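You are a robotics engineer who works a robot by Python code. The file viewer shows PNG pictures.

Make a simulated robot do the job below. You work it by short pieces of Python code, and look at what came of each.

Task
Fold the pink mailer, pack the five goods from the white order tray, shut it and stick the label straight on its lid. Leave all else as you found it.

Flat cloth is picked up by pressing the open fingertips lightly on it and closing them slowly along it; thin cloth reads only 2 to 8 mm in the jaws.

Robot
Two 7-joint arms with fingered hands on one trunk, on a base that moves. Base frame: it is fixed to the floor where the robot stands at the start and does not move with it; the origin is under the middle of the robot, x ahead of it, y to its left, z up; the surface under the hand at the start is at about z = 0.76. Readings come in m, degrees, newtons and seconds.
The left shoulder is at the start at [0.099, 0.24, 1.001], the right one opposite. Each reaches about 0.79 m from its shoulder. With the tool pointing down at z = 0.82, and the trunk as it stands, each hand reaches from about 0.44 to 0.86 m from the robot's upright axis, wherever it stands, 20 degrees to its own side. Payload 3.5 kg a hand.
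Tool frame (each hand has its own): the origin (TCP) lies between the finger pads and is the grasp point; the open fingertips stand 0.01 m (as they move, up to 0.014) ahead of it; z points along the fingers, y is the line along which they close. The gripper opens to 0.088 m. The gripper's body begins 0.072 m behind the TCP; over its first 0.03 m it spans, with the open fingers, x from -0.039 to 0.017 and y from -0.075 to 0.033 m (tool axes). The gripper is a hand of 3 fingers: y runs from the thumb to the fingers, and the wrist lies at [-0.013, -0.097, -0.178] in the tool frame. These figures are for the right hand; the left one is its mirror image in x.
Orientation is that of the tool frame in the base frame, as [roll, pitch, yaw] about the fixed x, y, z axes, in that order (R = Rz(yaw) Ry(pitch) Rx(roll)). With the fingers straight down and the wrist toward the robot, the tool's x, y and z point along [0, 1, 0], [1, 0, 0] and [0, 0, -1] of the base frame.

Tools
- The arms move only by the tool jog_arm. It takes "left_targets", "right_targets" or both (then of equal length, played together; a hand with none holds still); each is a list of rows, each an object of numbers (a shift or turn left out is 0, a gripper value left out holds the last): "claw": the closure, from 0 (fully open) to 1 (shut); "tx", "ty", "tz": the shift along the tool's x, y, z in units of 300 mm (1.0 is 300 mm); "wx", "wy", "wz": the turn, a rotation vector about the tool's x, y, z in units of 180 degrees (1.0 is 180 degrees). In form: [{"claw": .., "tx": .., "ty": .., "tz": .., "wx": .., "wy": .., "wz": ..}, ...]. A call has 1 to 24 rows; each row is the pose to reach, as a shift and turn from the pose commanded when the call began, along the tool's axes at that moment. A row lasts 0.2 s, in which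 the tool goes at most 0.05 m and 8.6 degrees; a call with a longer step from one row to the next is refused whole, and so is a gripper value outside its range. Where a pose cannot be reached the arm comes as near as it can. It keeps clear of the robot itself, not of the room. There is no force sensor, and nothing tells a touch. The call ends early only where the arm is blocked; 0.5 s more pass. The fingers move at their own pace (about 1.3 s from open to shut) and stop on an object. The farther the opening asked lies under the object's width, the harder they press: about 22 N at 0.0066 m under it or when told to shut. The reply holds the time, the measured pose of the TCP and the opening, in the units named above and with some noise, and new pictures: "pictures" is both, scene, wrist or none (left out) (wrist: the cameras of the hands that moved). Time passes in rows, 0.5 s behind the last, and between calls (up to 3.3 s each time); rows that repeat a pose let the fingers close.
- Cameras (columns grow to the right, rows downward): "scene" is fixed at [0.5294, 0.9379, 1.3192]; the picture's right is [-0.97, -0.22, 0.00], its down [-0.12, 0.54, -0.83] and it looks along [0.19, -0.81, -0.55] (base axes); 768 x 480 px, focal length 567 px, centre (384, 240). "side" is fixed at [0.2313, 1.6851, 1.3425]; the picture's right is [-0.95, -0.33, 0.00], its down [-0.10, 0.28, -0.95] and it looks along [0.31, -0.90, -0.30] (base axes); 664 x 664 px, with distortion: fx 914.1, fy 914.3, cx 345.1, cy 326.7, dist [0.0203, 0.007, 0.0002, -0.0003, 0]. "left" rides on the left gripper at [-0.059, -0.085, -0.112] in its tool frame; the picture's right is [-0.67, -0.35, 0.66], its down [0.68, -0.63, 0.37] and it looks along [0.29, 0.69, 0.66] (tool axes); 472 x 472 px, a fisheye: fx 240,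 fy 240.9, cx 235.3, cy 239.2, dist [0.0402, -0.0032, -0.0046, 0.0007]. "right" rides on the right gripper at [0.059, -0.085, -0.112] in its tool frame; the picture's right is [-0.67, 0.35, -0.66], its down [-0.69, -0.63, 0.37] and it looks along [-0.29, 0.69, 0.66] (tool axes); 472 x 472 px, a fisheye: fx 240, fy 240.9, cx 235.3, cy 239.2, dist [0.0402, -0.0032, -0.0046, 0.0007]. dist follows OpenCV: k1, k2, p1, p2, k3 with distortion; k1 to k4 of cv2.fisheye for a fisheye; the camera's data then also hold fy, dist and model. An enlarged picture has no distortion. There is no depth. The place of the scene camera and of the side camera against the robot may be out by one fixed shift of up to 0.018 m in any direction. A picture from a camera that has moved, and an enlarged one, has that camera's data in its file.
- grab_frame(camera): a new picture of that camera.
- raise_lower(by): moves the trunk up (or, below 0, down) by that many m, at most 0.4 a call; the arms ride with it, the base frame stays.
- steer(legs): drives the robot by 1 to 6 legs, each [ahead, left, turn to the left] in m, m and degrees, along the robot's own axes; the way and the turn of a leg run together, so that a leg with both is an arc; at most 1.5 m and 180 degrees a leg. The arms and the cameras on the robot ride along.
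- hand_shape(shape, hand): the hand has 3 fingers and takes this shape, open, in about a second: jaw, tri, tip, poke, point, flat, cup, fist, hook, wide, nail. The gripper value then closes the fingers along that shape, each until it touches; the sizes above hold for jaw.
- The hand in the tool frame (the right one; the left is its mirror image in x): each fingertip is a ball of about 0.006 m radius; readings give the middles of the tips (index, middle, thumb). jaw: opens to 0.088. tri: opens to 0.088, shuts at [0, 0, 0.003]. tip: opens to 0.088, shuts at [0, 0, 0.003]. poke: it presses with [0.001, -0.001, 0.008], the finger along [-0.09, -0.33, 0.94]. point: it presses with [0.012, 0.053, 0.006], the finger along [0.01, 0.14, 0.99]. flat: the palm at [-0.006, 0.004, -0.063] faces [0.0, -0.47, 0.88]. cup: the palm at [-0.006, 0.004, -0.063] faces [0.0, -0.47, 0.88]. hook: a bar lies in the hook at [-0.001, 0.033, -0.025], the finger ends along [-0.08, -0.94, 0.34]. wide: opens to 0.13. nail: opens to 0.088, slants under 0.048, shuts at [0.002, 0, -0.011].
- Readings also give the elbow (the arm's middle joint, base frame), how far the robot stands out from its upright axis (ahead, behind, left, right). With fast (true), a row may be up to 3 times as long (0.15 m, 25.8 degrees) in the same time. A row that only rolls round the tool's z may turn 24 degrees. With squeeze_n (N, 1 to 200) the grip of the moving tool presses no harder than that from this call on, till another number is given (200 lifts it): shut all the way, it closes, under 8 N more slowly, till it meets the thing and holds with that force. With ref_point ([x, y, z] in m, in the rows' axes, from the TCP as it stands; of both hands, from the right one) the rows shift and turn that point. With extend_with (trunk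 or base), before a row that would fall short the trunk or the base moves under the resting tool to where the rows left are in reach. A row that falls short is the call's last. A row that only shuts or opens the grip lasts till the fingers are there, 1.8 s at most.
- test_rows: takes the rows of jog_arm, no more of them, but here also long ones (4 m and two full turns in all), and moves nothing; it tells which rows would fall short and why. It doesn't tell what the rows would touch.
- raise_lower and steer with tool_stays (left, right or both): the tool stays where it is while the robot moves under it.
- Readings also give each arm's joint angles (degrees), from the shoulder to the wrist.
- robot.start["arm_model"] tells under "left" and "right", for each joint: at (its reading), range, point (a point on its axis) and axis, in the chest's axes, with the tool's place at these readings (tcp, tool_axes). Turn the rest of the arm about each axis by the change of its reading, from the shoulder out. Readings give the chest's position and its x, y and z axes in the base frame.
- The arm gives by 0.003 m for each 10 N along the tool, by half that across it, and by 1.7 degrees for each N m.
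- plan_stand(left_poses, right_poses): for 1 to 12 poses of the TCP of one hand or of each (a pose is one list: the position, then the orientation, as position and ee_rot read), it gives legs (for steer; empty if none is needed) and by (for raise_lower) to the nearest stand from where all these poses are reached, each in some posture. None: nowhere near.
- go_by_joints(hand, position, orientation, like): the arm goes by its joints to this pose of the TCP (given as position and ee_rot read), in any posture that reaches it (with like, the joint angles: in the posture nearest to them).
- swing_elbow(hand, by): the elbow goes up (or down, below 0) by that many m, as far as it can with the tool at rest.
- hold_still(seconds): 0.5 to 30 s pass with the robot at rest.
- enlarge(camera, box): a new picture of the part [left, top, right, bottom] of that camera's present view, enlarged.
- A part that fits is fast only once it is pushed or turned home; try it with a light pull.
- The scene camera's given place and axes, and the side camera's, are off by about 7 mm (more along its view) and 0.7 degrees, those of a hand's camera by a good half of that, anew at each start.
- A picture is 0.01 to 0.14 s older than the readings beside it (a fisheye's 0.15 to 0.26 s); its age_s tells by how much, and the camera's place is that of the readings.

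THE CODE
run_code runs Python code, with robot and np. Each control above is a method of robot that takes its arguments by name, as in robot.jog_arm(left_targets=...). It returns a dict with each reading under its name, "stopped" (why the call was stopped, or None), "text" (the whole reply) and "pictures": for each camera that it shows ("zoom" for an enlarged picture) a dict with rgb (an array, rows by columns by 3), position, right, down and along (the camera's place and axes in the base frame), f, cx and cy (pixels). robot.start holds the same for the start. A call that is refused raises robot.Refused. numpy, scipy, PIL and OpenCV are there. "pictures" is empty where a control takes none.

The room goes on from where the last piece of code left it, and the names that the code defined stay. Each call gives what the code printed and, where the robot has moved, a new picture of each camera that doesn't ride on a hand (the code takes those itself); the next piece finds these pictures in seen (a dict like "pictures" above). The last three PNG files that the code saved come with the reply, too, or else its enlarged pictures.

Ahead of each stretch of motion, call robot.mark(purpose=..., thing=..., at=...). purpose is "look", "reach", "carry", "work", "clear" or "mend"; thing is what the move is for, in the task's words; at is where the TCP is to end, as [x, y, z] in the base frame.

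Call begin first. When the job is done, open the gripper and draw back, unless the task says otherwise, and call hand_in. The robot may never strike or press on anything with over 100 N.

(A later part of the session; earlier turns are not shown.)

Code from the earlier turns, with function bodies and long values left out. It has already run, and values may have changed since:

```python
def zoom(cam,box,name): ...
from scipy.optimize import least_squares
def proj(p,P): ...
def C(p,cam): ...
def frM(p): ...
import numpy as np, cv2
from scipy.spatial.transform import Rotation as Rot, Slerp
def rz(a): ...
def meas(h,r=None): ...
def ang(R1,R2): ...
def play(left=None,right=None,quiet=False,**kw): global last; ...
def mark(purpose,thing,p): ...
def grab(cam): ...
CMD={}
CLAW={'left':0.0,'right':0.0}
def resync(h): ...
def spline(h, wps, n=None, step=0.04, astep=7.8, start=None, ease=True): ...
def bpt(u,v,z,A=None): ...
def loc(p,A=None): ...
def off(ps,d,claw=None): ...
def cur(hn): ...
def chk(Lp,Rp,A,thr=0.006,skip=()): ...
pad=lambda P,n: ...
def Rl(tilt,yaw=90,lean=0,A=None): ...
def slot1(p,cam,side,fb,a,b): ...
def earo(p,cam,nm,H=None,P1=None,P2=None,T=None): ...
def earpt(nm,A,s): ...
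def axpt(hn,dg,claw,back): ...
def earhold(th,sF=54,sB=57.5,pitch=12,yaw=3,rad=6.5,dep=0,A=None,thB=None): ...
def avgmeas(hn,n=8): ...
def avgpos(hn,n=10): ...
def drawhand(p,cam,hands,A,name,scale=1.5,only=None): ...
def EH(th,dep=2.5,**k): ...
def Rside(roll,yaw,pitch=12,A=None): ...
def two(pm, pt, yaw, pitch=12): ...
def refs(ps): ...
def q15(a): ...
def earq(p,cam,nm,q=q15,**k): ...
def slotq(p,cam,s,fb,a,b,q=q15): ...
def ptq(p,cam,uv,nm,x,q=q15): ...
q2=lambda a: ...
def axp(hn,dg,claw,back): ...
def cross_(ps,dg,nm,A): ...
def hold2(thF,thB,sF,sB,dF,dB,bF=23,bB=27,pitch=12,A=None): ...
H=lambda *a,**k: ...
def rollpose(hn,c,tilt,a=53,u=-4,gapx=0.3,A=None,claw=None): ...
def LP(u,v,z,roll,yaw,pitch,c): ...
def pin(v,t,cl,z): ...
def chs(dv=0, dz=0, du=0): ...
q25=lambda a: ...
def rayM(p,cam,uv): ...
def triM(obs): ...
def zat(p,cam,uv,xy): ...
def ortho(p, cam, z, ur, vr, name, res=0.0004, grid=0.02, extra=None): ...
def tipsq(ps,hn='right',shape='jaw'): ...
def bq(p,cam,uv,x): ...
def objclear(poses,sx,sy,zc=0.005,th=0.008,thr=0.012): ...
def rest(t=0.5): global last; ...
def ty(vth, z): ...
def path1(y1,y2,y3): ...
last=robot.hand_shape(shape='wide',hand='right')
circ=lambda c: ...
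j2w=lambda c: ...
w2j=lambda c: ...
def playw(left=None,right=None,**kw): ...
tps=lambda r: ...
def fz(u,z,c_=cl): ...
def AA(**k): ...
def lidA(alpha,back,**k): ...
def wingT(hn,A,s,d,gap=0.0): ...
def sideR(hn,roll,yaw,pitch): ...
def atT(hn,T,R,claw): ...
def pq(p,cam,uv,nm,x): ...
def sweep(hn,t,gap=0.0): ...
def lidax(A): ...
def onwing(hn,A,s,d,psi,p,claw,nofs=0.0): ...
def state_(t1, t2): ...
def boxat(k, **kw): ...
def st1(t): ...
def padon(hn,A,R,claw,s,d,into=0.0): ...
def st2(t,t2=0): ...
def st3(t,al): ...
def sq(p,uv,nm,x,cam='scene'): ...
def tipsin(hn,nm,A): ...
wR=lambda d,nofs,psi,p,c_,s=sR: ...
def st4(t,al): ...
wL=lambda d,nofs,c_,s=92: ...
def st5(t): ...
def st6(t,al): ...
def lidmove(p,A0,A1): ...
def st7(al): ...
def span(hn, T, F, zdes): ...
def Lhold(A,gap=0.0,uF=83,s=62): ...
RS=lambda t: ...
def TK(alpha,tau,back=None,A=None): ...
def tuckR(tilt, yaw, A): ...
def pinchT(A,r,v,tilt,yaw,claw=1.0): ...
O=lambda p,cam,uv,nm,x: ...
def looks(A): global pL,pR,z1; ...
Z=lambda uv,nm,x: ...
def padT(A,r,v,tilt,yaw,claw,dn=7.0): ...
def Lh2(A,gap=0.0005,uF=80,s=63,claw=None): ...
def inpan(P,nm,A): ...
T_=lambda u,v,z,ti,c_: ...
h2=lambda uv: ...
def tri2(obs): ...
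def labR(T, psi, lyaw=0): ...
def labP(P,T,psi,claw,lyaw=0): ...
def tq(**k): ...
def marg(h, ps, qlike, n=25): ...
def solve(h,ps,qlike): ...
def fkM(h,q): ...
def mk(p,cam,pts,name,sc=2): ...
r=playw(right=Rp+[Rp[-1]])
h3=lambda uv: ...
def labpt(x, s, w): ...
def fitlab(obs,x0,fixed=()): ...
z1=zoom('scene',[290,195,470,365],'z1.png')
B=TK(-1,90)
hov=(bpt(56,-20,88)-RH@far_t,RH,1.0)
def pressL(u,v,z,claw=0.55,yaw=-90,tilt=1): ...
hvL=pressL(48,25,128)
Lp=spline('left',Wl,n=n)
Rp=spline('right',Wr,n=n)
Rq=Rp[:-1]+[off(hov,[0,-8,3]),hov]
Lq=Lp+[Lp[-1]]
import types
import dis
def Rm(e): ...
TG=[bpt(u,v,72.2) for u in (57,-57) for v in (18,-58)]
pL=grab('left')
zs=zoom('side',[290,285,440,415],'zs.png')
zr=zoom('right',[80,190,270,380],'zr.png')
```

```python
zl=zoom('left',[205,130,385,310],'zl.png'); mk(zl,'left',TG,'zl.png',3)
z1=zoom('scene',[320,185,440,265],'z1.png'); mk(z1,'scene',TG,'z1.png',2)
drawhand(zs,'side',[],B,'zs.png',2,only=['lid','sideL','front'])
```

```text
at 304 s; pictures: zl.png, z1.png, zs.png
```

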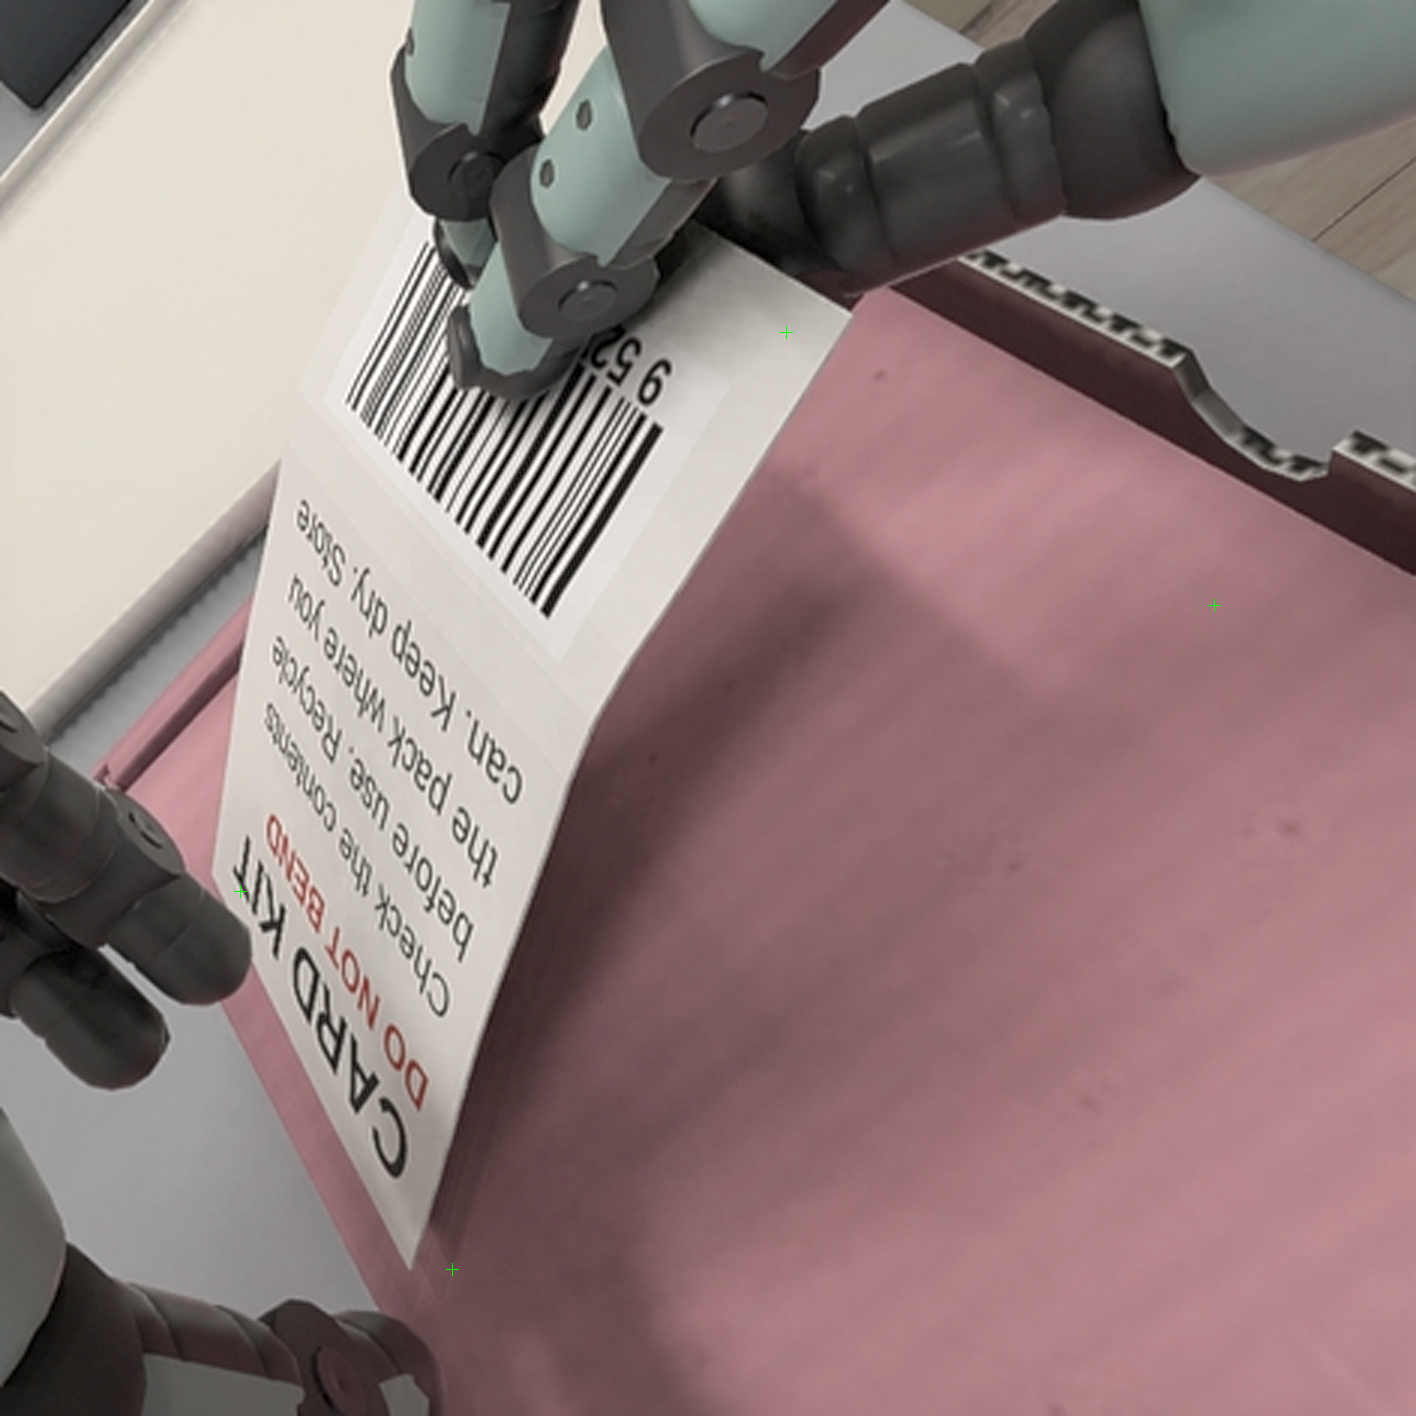

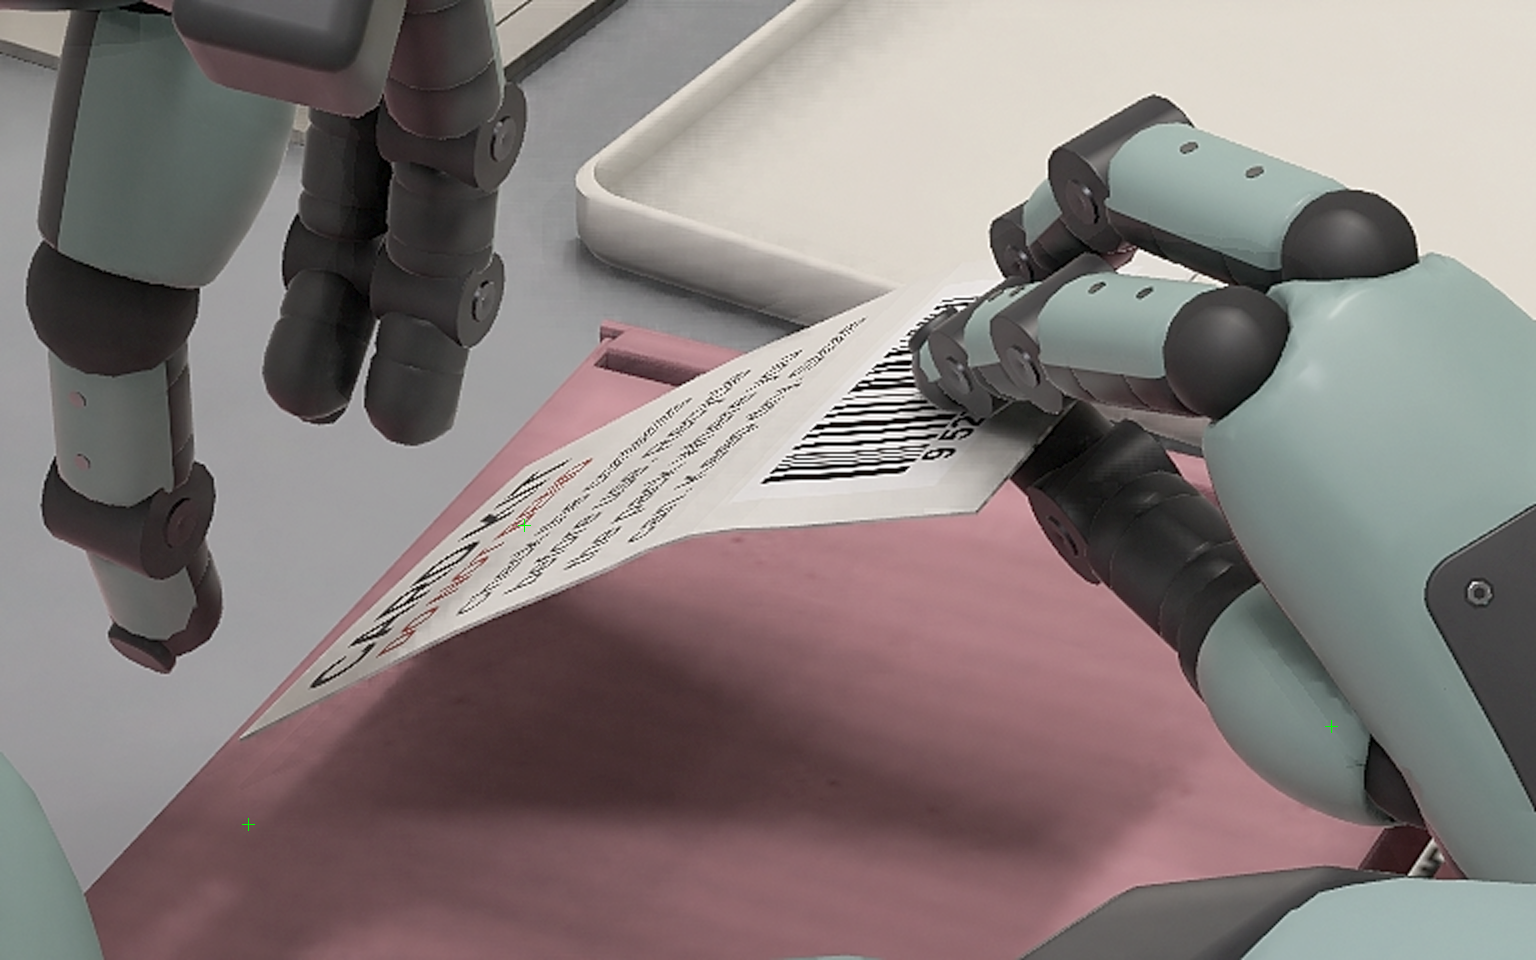

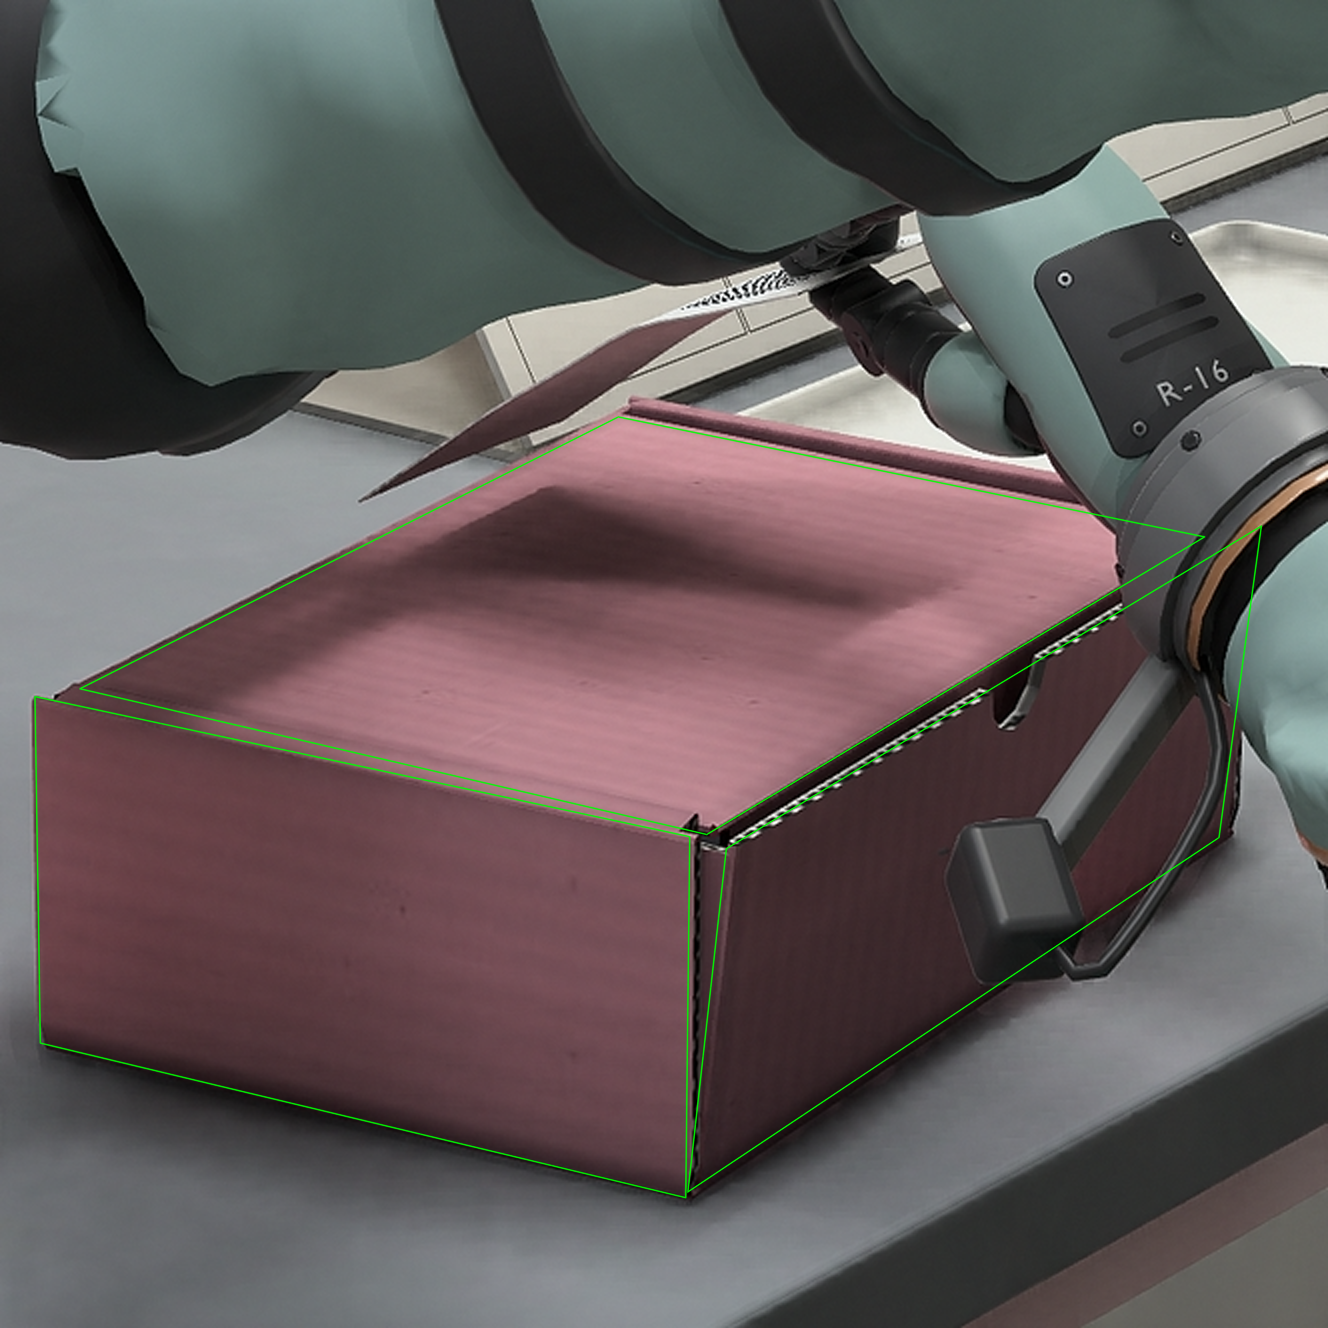

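```python
def tri3(obs):
    def f(x): return np.concatenate([(proj(C(p,c),frM(x))[0]-uv)/p['f']*np.linalg.norm(frM(x)-p['position'])*1000*w for p,c,uv,w in obs])
    s=least_squares(f,bpt(0,-20,90)); return s.x,np.round(s.fun,1)
K={}
K['FL']=tri3([(zl,'left',h3((411,1271)),1),(z1,'scene',h2((240,739)),1),(zs,'side',h2((359,502)),1),(zr,'right',h3((187,441)),.6)])
K['FR']=tri3([(zl,'left',h3((211,876)),1),(z1,'scene',h2((525,467)),1),(zs,'side',h2((559,421)),1),(zr,'right',h3((497,872)),.6)])
K['NL']=tri3([(zl,'left',h3((853,316)),1),(z1,'scene',h2((977,512)),1),(zr,'right',h3((1170,360)),.6)])
K['HL']=tri3([(zl,'left',h3((603,705)),1),(z1,'scene',h2((685,537)),1),(zr,'right',h3((838,343)),.6)])
for k,(x,e) in K.items(): print(k,np.round(loc(x),1),e)
obs=[(zr,'right',h3((1170,360)),0,38,.6),(zr,'right',h3((1293,876)),0,-38,.6),(zr,'right',h3((187,441)),114,38,.6),(zr,'right',h3((497,872)),114,-38,.6),(zr,'right',h3((838,343)),'h',38,.3),(zr,'right',h3((1020,825)),'h',-38,.3),
(zl,'left',h3((411,1271)),114,38,1),(zl,'left',h3((211,876)),114,-38,1),(zl,'left',h3((853,316)),0,38,1),(zl,'left',h3((603,705)),'h',38,.5),(zl,'left',h3((294,400)),'h',-38,.3),
(z1,'scene',h2((240,739)),114,38,1),(z1,'scene',h2((525,467)),114,-38,1),(z1,'scene',h2((977,512)),0,38,1),(z1,'scene',h2((685,537)),'h',38,.5),(zs,'side',h2((359,502)),114,38,1),(zs,'side',h2((559,421)),114,-38,1)]
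xl=fitlab(obs,[-45,-78,141,8.7,20,0,15,2,38])
for s,w in ((0,38),(0,-38),(114,38),(114,-38)): print(np.round(loc(labpt(xl,s,w)),1))
print(np.round(loc(meas('right')[0]),1),[np.round(loc(meas('right')[0]+meas('right')[1]@np.array(t)),1) for t in last['right_fingertips']])
```

```text
FL [55.1 22.4 87.5] [-0.4 -1.1 -0.2  0.6 -0.5  0.6  0.3 -0.8]
FR [ 55.1 -54.4  83.5] [-0.3 -0.8 -0.3  0.2 -0.   0.5 -0.2 -0.5]
NL [-42.1  20.9 144.8] [-0.6 -0.1  0.5  0.6 -0.1 -0.7]
HL [ -6.9  21.6 132.9] [-0.8  0.8  1.3  0.3  0.  -0.8]
[-47.4 -78.3 142.6   8.2  19.    2.7  13.6   6.5  37.6] [-0.2 -0.5 -0.  -0.4  0.3 -0.8  0.  -0.7 -0.1 -0.1  0.  -0.2 -0.5 -1.   0.  -0.6 -0.7 -0.1 -0.6  0.5  0.2 -0.5 -0.2  0.5 -0.1  0.3  0.8  0.9  0.8  0.3 -0.5
  0.5  0.   0.3]
[-42.2  20.5 144.4]
[-42.9 -55.4 140.8]
[55.2 22.3 87.5]
[ 54.5 -53.6  84. ]
[-30.5 -13.7 140.9] [array([-25.1, -11.1, 142.4]), array([-31.3, -21.8, 143.6]), array([-29.6, -14.6, 135. ])]
at 304 s; pictures: none, as the robot has not moved
```

```python
resync('right'); resync('left'); cR=cur('right')
p_m,R_m=meas('right')
h1=labpt(xl,38,0); far=labpt(xl,114,0)
Cx=rz(B['yaw'])@rz(0.5)@Rot.from_rotvec([np.radians(-2.6),0,0]).as_matrix()@rz(-B['yaw'])
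RH=Cx@cR[1]; h1r=Cx@(h1-p_m); farr=Cx@(far-p_m)
print('rel',np.round(rz(-B['yaw'])@h1r*1000,1),np.round(rz(-B['yaw'])@farr*1000,1))
FE=np.array([56.5,-19.5,72.4])
def lay(th,rad=76.1): return (bpt(FE[0]-rad*np.cos(np.radians(th)),FE[1],FE[2]+rad*np.sin(np.radians(th)))-h1r,RH,1.0)
t0=(bpt(*FE)-farr,RH,1.0)
Rp=[off(t0,[0,0,6]),t0]+[lay(t) for t in (30,23,16.5,11,7)]
Lp=spline('left',[pressL(42,-8,122),pressL(38,-20,100)],n=len(Rp))
chk(Lp,Rp,B,thr=0.012); print(tq(left=Lp,right=Rp))
```

```text
rel [ 23.8  -3.7 -10.6] [ 85.3  -3.6 -55. ]
0 L [ 45  17 130]  | R [-29 -16 133]  | 
1 L [ 43   7 129]  | R [-29 -16 127]  | 
2 L [ 42  -1 127]  | R [-33 -16 121]  | 
3 L [ 41  -8 125]  | R [-37 -16 113]  | 
4 L [ 40 -13 121]  | R [-40 -16 105]  | 
5 L [ 39 -17 112]  | R [-42 -16  98] front:thenar 10 | 
6 L [ 37 -20 103]  | R [-43 -16  92] front:thenar 6 lid:th_prox 7 tuck:th_prox 9 table:cam 11 | 
every row is in reach
at 304 s; pictures: scene, side
```

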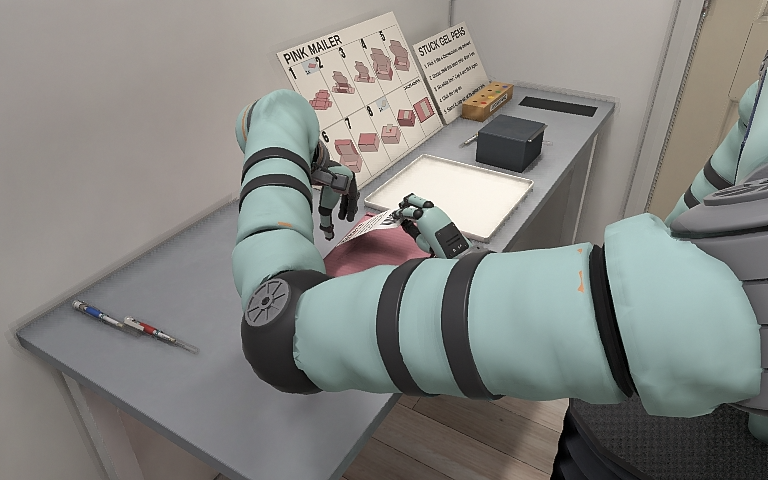

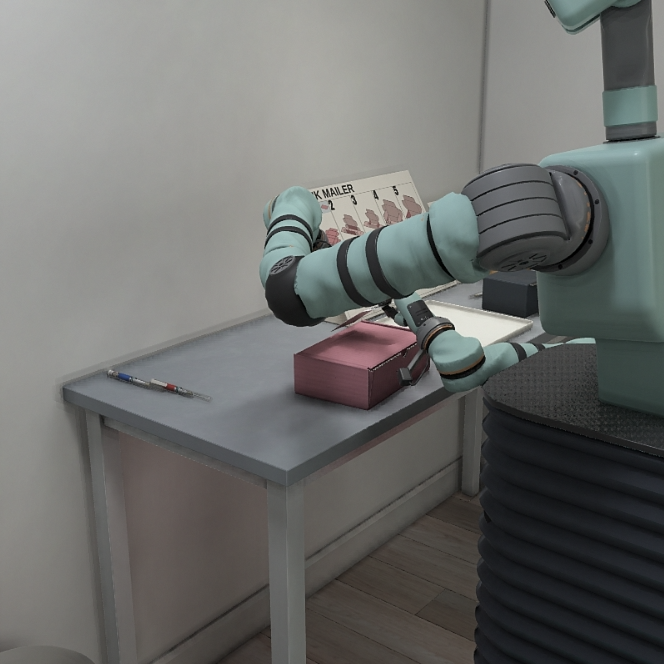

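```python
mark('carry','label',Rp[-1][0])
r=playw(left=Lp+[Lp[-1]],right=Rp+[Rp[-1]])
print(r['stopped'],last['right_fingertips'])
TG=[bpt(u,v,72.2) for u in (56.5,-57.5) for v in (18,-58)]
zl=zoom('left',[190,130,410,350],'zl.png'); mk(zl,'left',TG,'zl.png',3)
z1=zoom('scene',[310,195,440,285],'z1.png'); mk(z1,'scene',TG,'z1.png',2)
zs=zoom('side',[290,285,440,415],'zs.png'); mk(zs,'side',TG,'zs.png',2)
```

```text
left p [ 31.3 -69.8 103.1] dev [-0.3 -0.7  0.6] rot dev 0.2 w 0.0387 q [69.5, 17.7, -46.8, 67.0, 97.0, -77.6, -11.5] elb [-0.17  0.24  0.26] 
    tips [[30.7, -96.4, 99.2], [43.8, -94.3, 101.1], [28.1, -43.3, 99.3]]
right p [-47.2 -76.7  90.7] dev [ 0.8 -0.  -1.6] rot dev 0.3 w 0.0 q [18.0, 9.9, -54.6, 90.0, -75.4, -92.1, 112.8] elb [-0.39 -0.27  0.08] 
    tips [[-42.3, -73.2, 92.1], [-46.8, -84.7, 93.7], [-46.2, -77.7, 84.9]]
None [[0.0046, 0.0031, 0.0027], [-0.0078, 0.002, 0.0029], [0.0007, -0.0054, 0.0025]]
at 306 s; pictures: scene, side, zl.png, z1.png, zs.png
```

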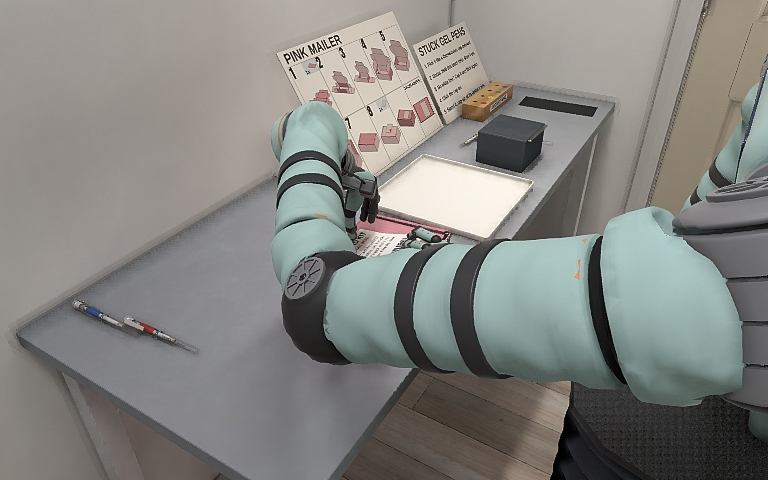

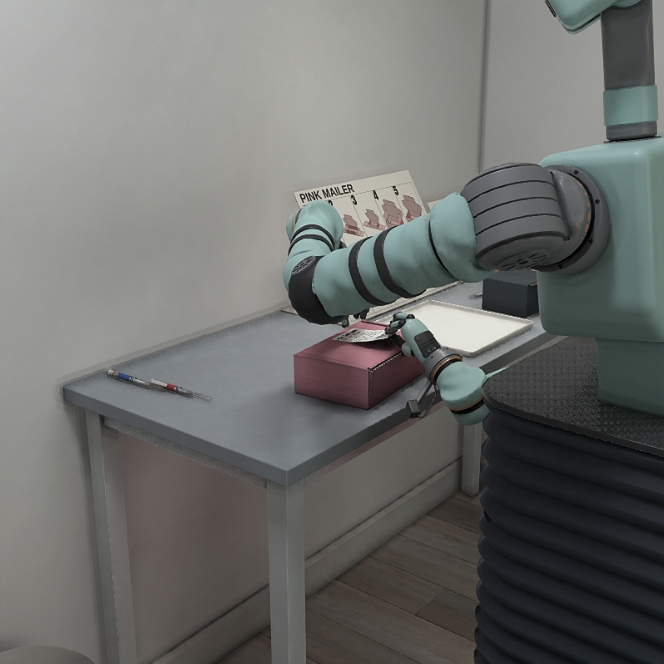

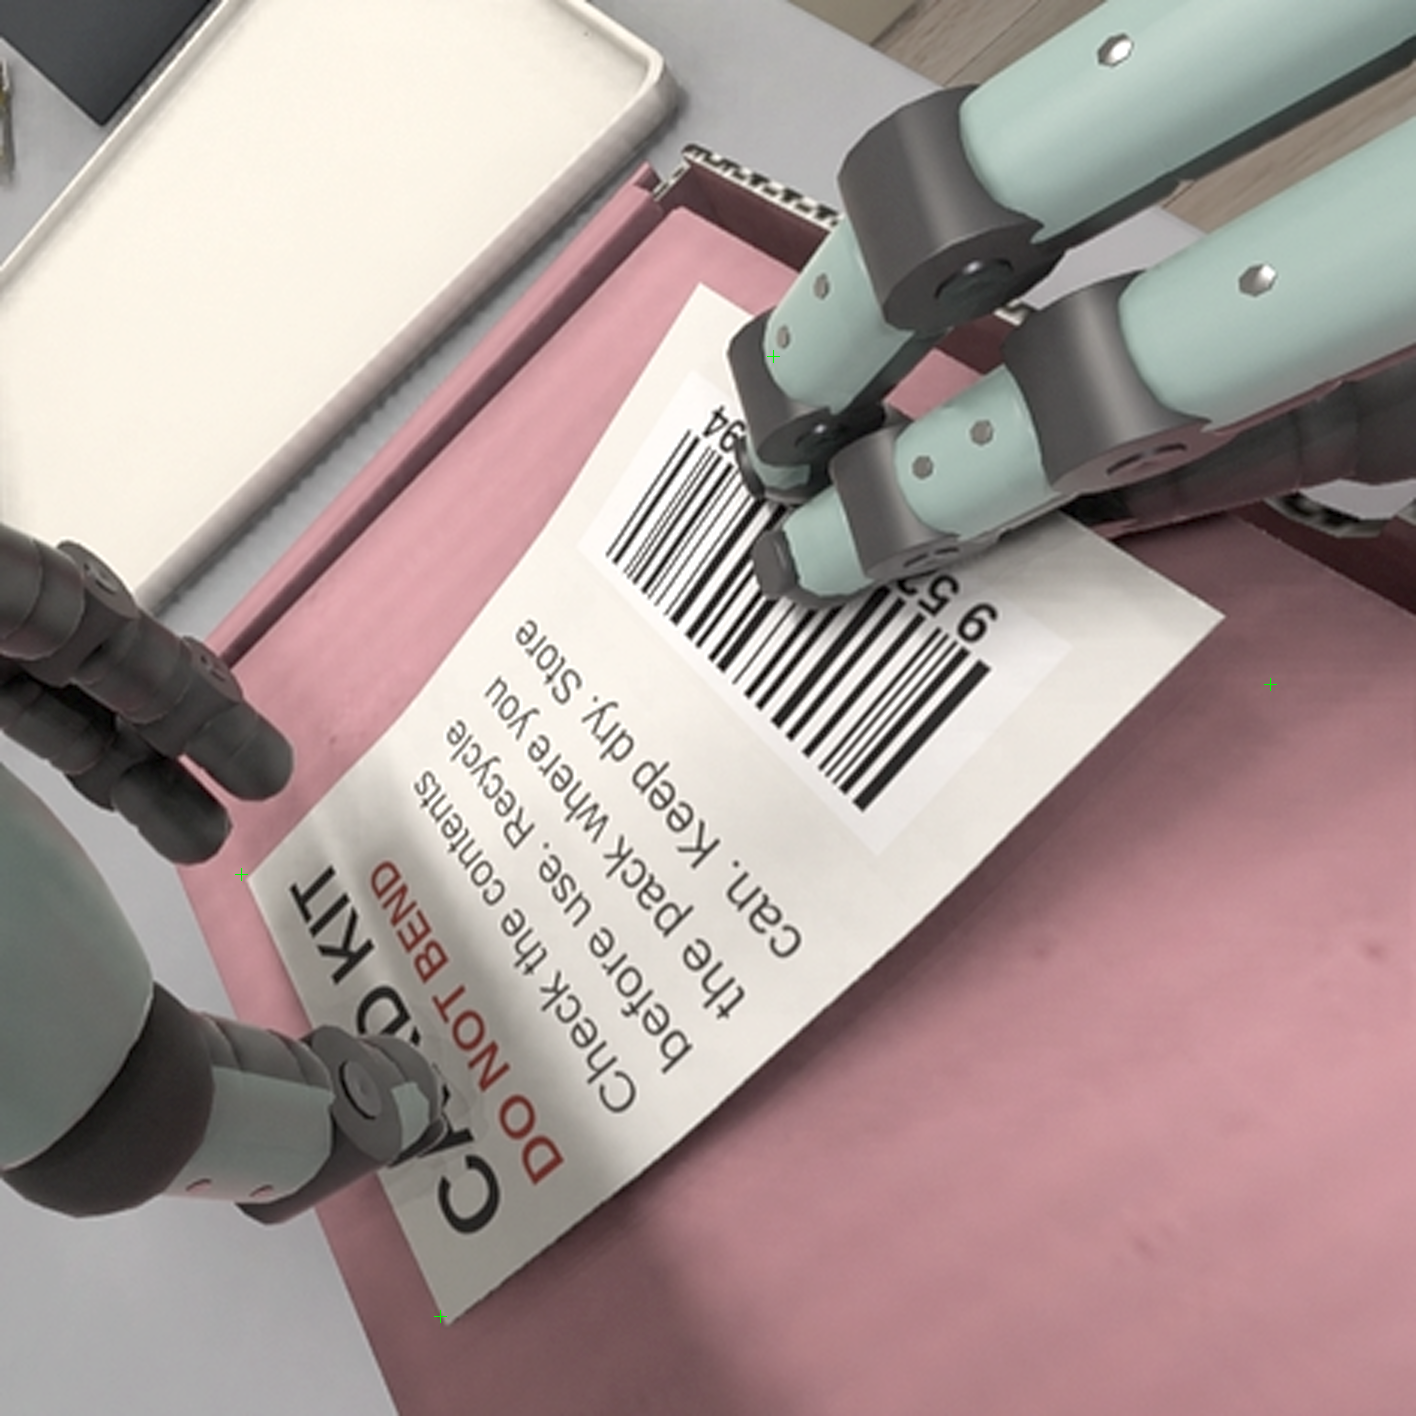

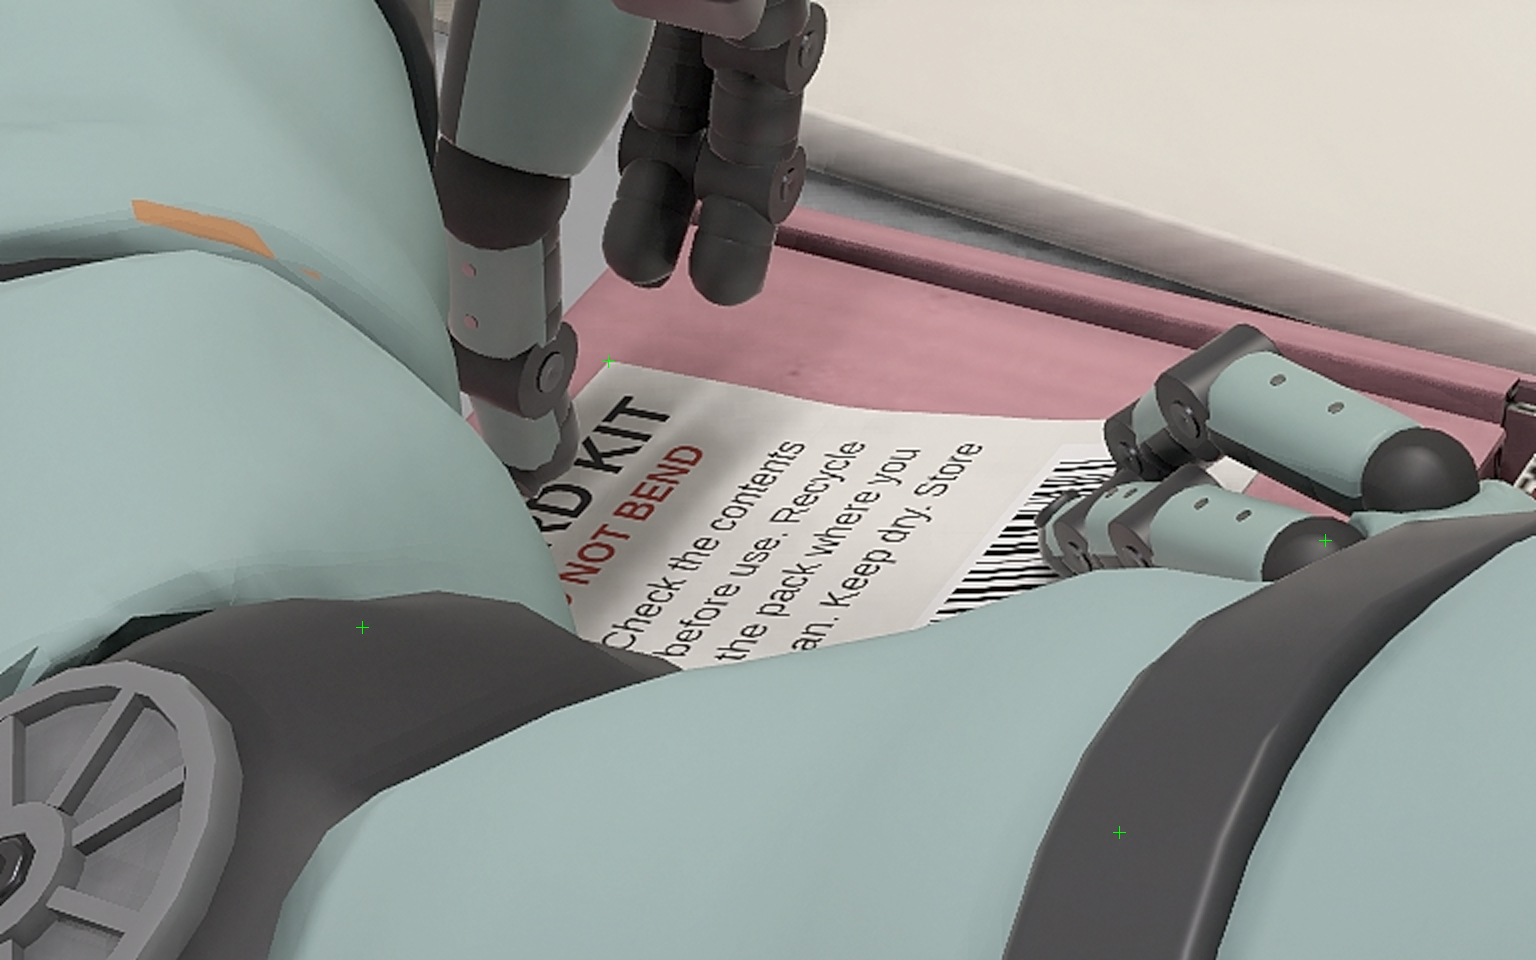

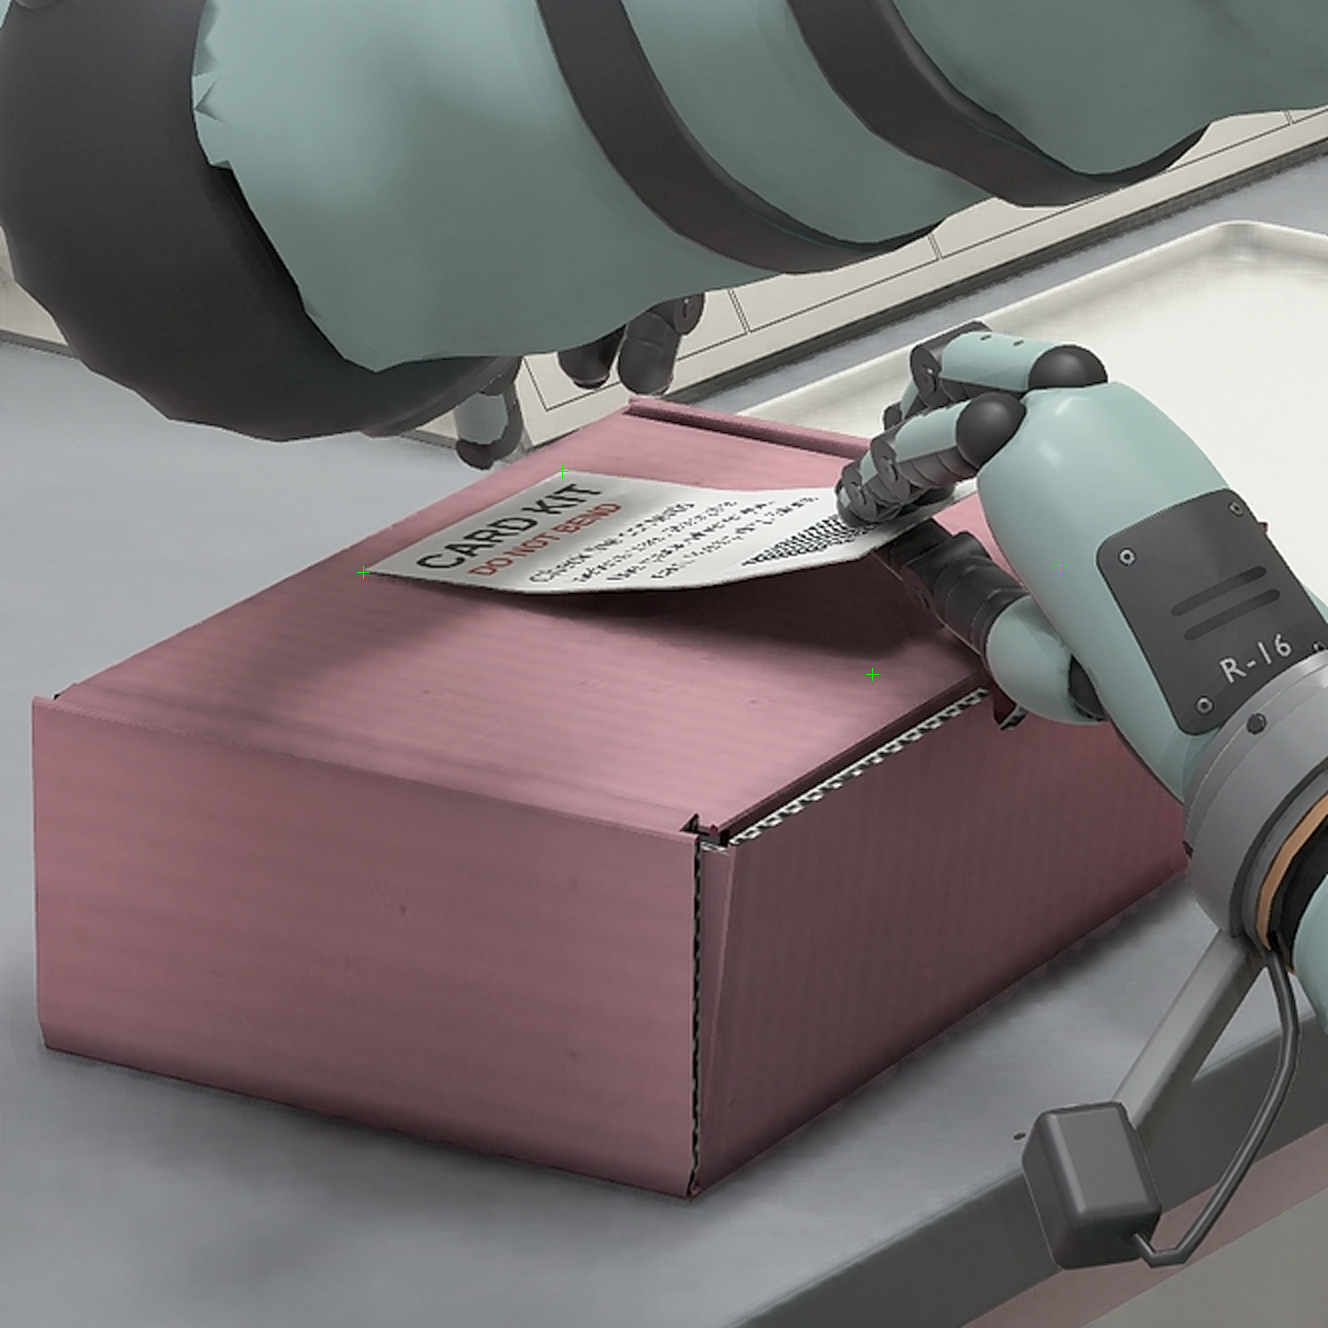

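```python
resync('left')
Lp=[pressL(38,-20,z) for z in (87,79.5,76,74.5,74.5)]
mark('work','label (press on)',Lp[-1][0])
r=playw(left=Lp)
print(r['stopped'],[np.round(loc(meas('left')[0]+meas('left')[1]@np.array(t)),1) for t in last['left_fingertips']])
zl=zoom('left',[190,130,410,350],'zl.png'); mk(zl,'left',TG,'zl.png',3)
zs=zoom('side',[290,285,440,415],'zs.png'); mk(zs,'side',TG,'zs.png',2)
```

```text
left p [ 31.6 -68.6  80.5] dev [-0.   0.5  3.5] rot dev 0.3 w 0.0393 q [67.9, 16.2, -47.1, 64.1, 95.3, -75.5, -14.9] elb [-0.18  0.23  0.25] 
    tips [[31.0, -95.2, 76.5], [43.6, -92.1, 78.4], [27.6, -42.0, 77.2]]
right p [-47.2 -76.6  90.8] dev [ 0.8  0.1 -1.5] rot dev 0.3 w 0.0 q [18.1, 9.9, -54.6, 89.8, -75.4, -92.0, 112.9] elb [-0.39 -0.27  0.08] 
    tips [[-42.3, -73.1, 92.2], [-46.8, -84.6, 93.8], [-46.2, -77.6, 85.0]]
None [array([ 32.4, -46. ,  76.5]), array([ 45.4, -44.8,  78.4]), array([37.1,  7.1, 77.2])]
at 307 s; pictures: scene, side, zl.png, zs.png
```

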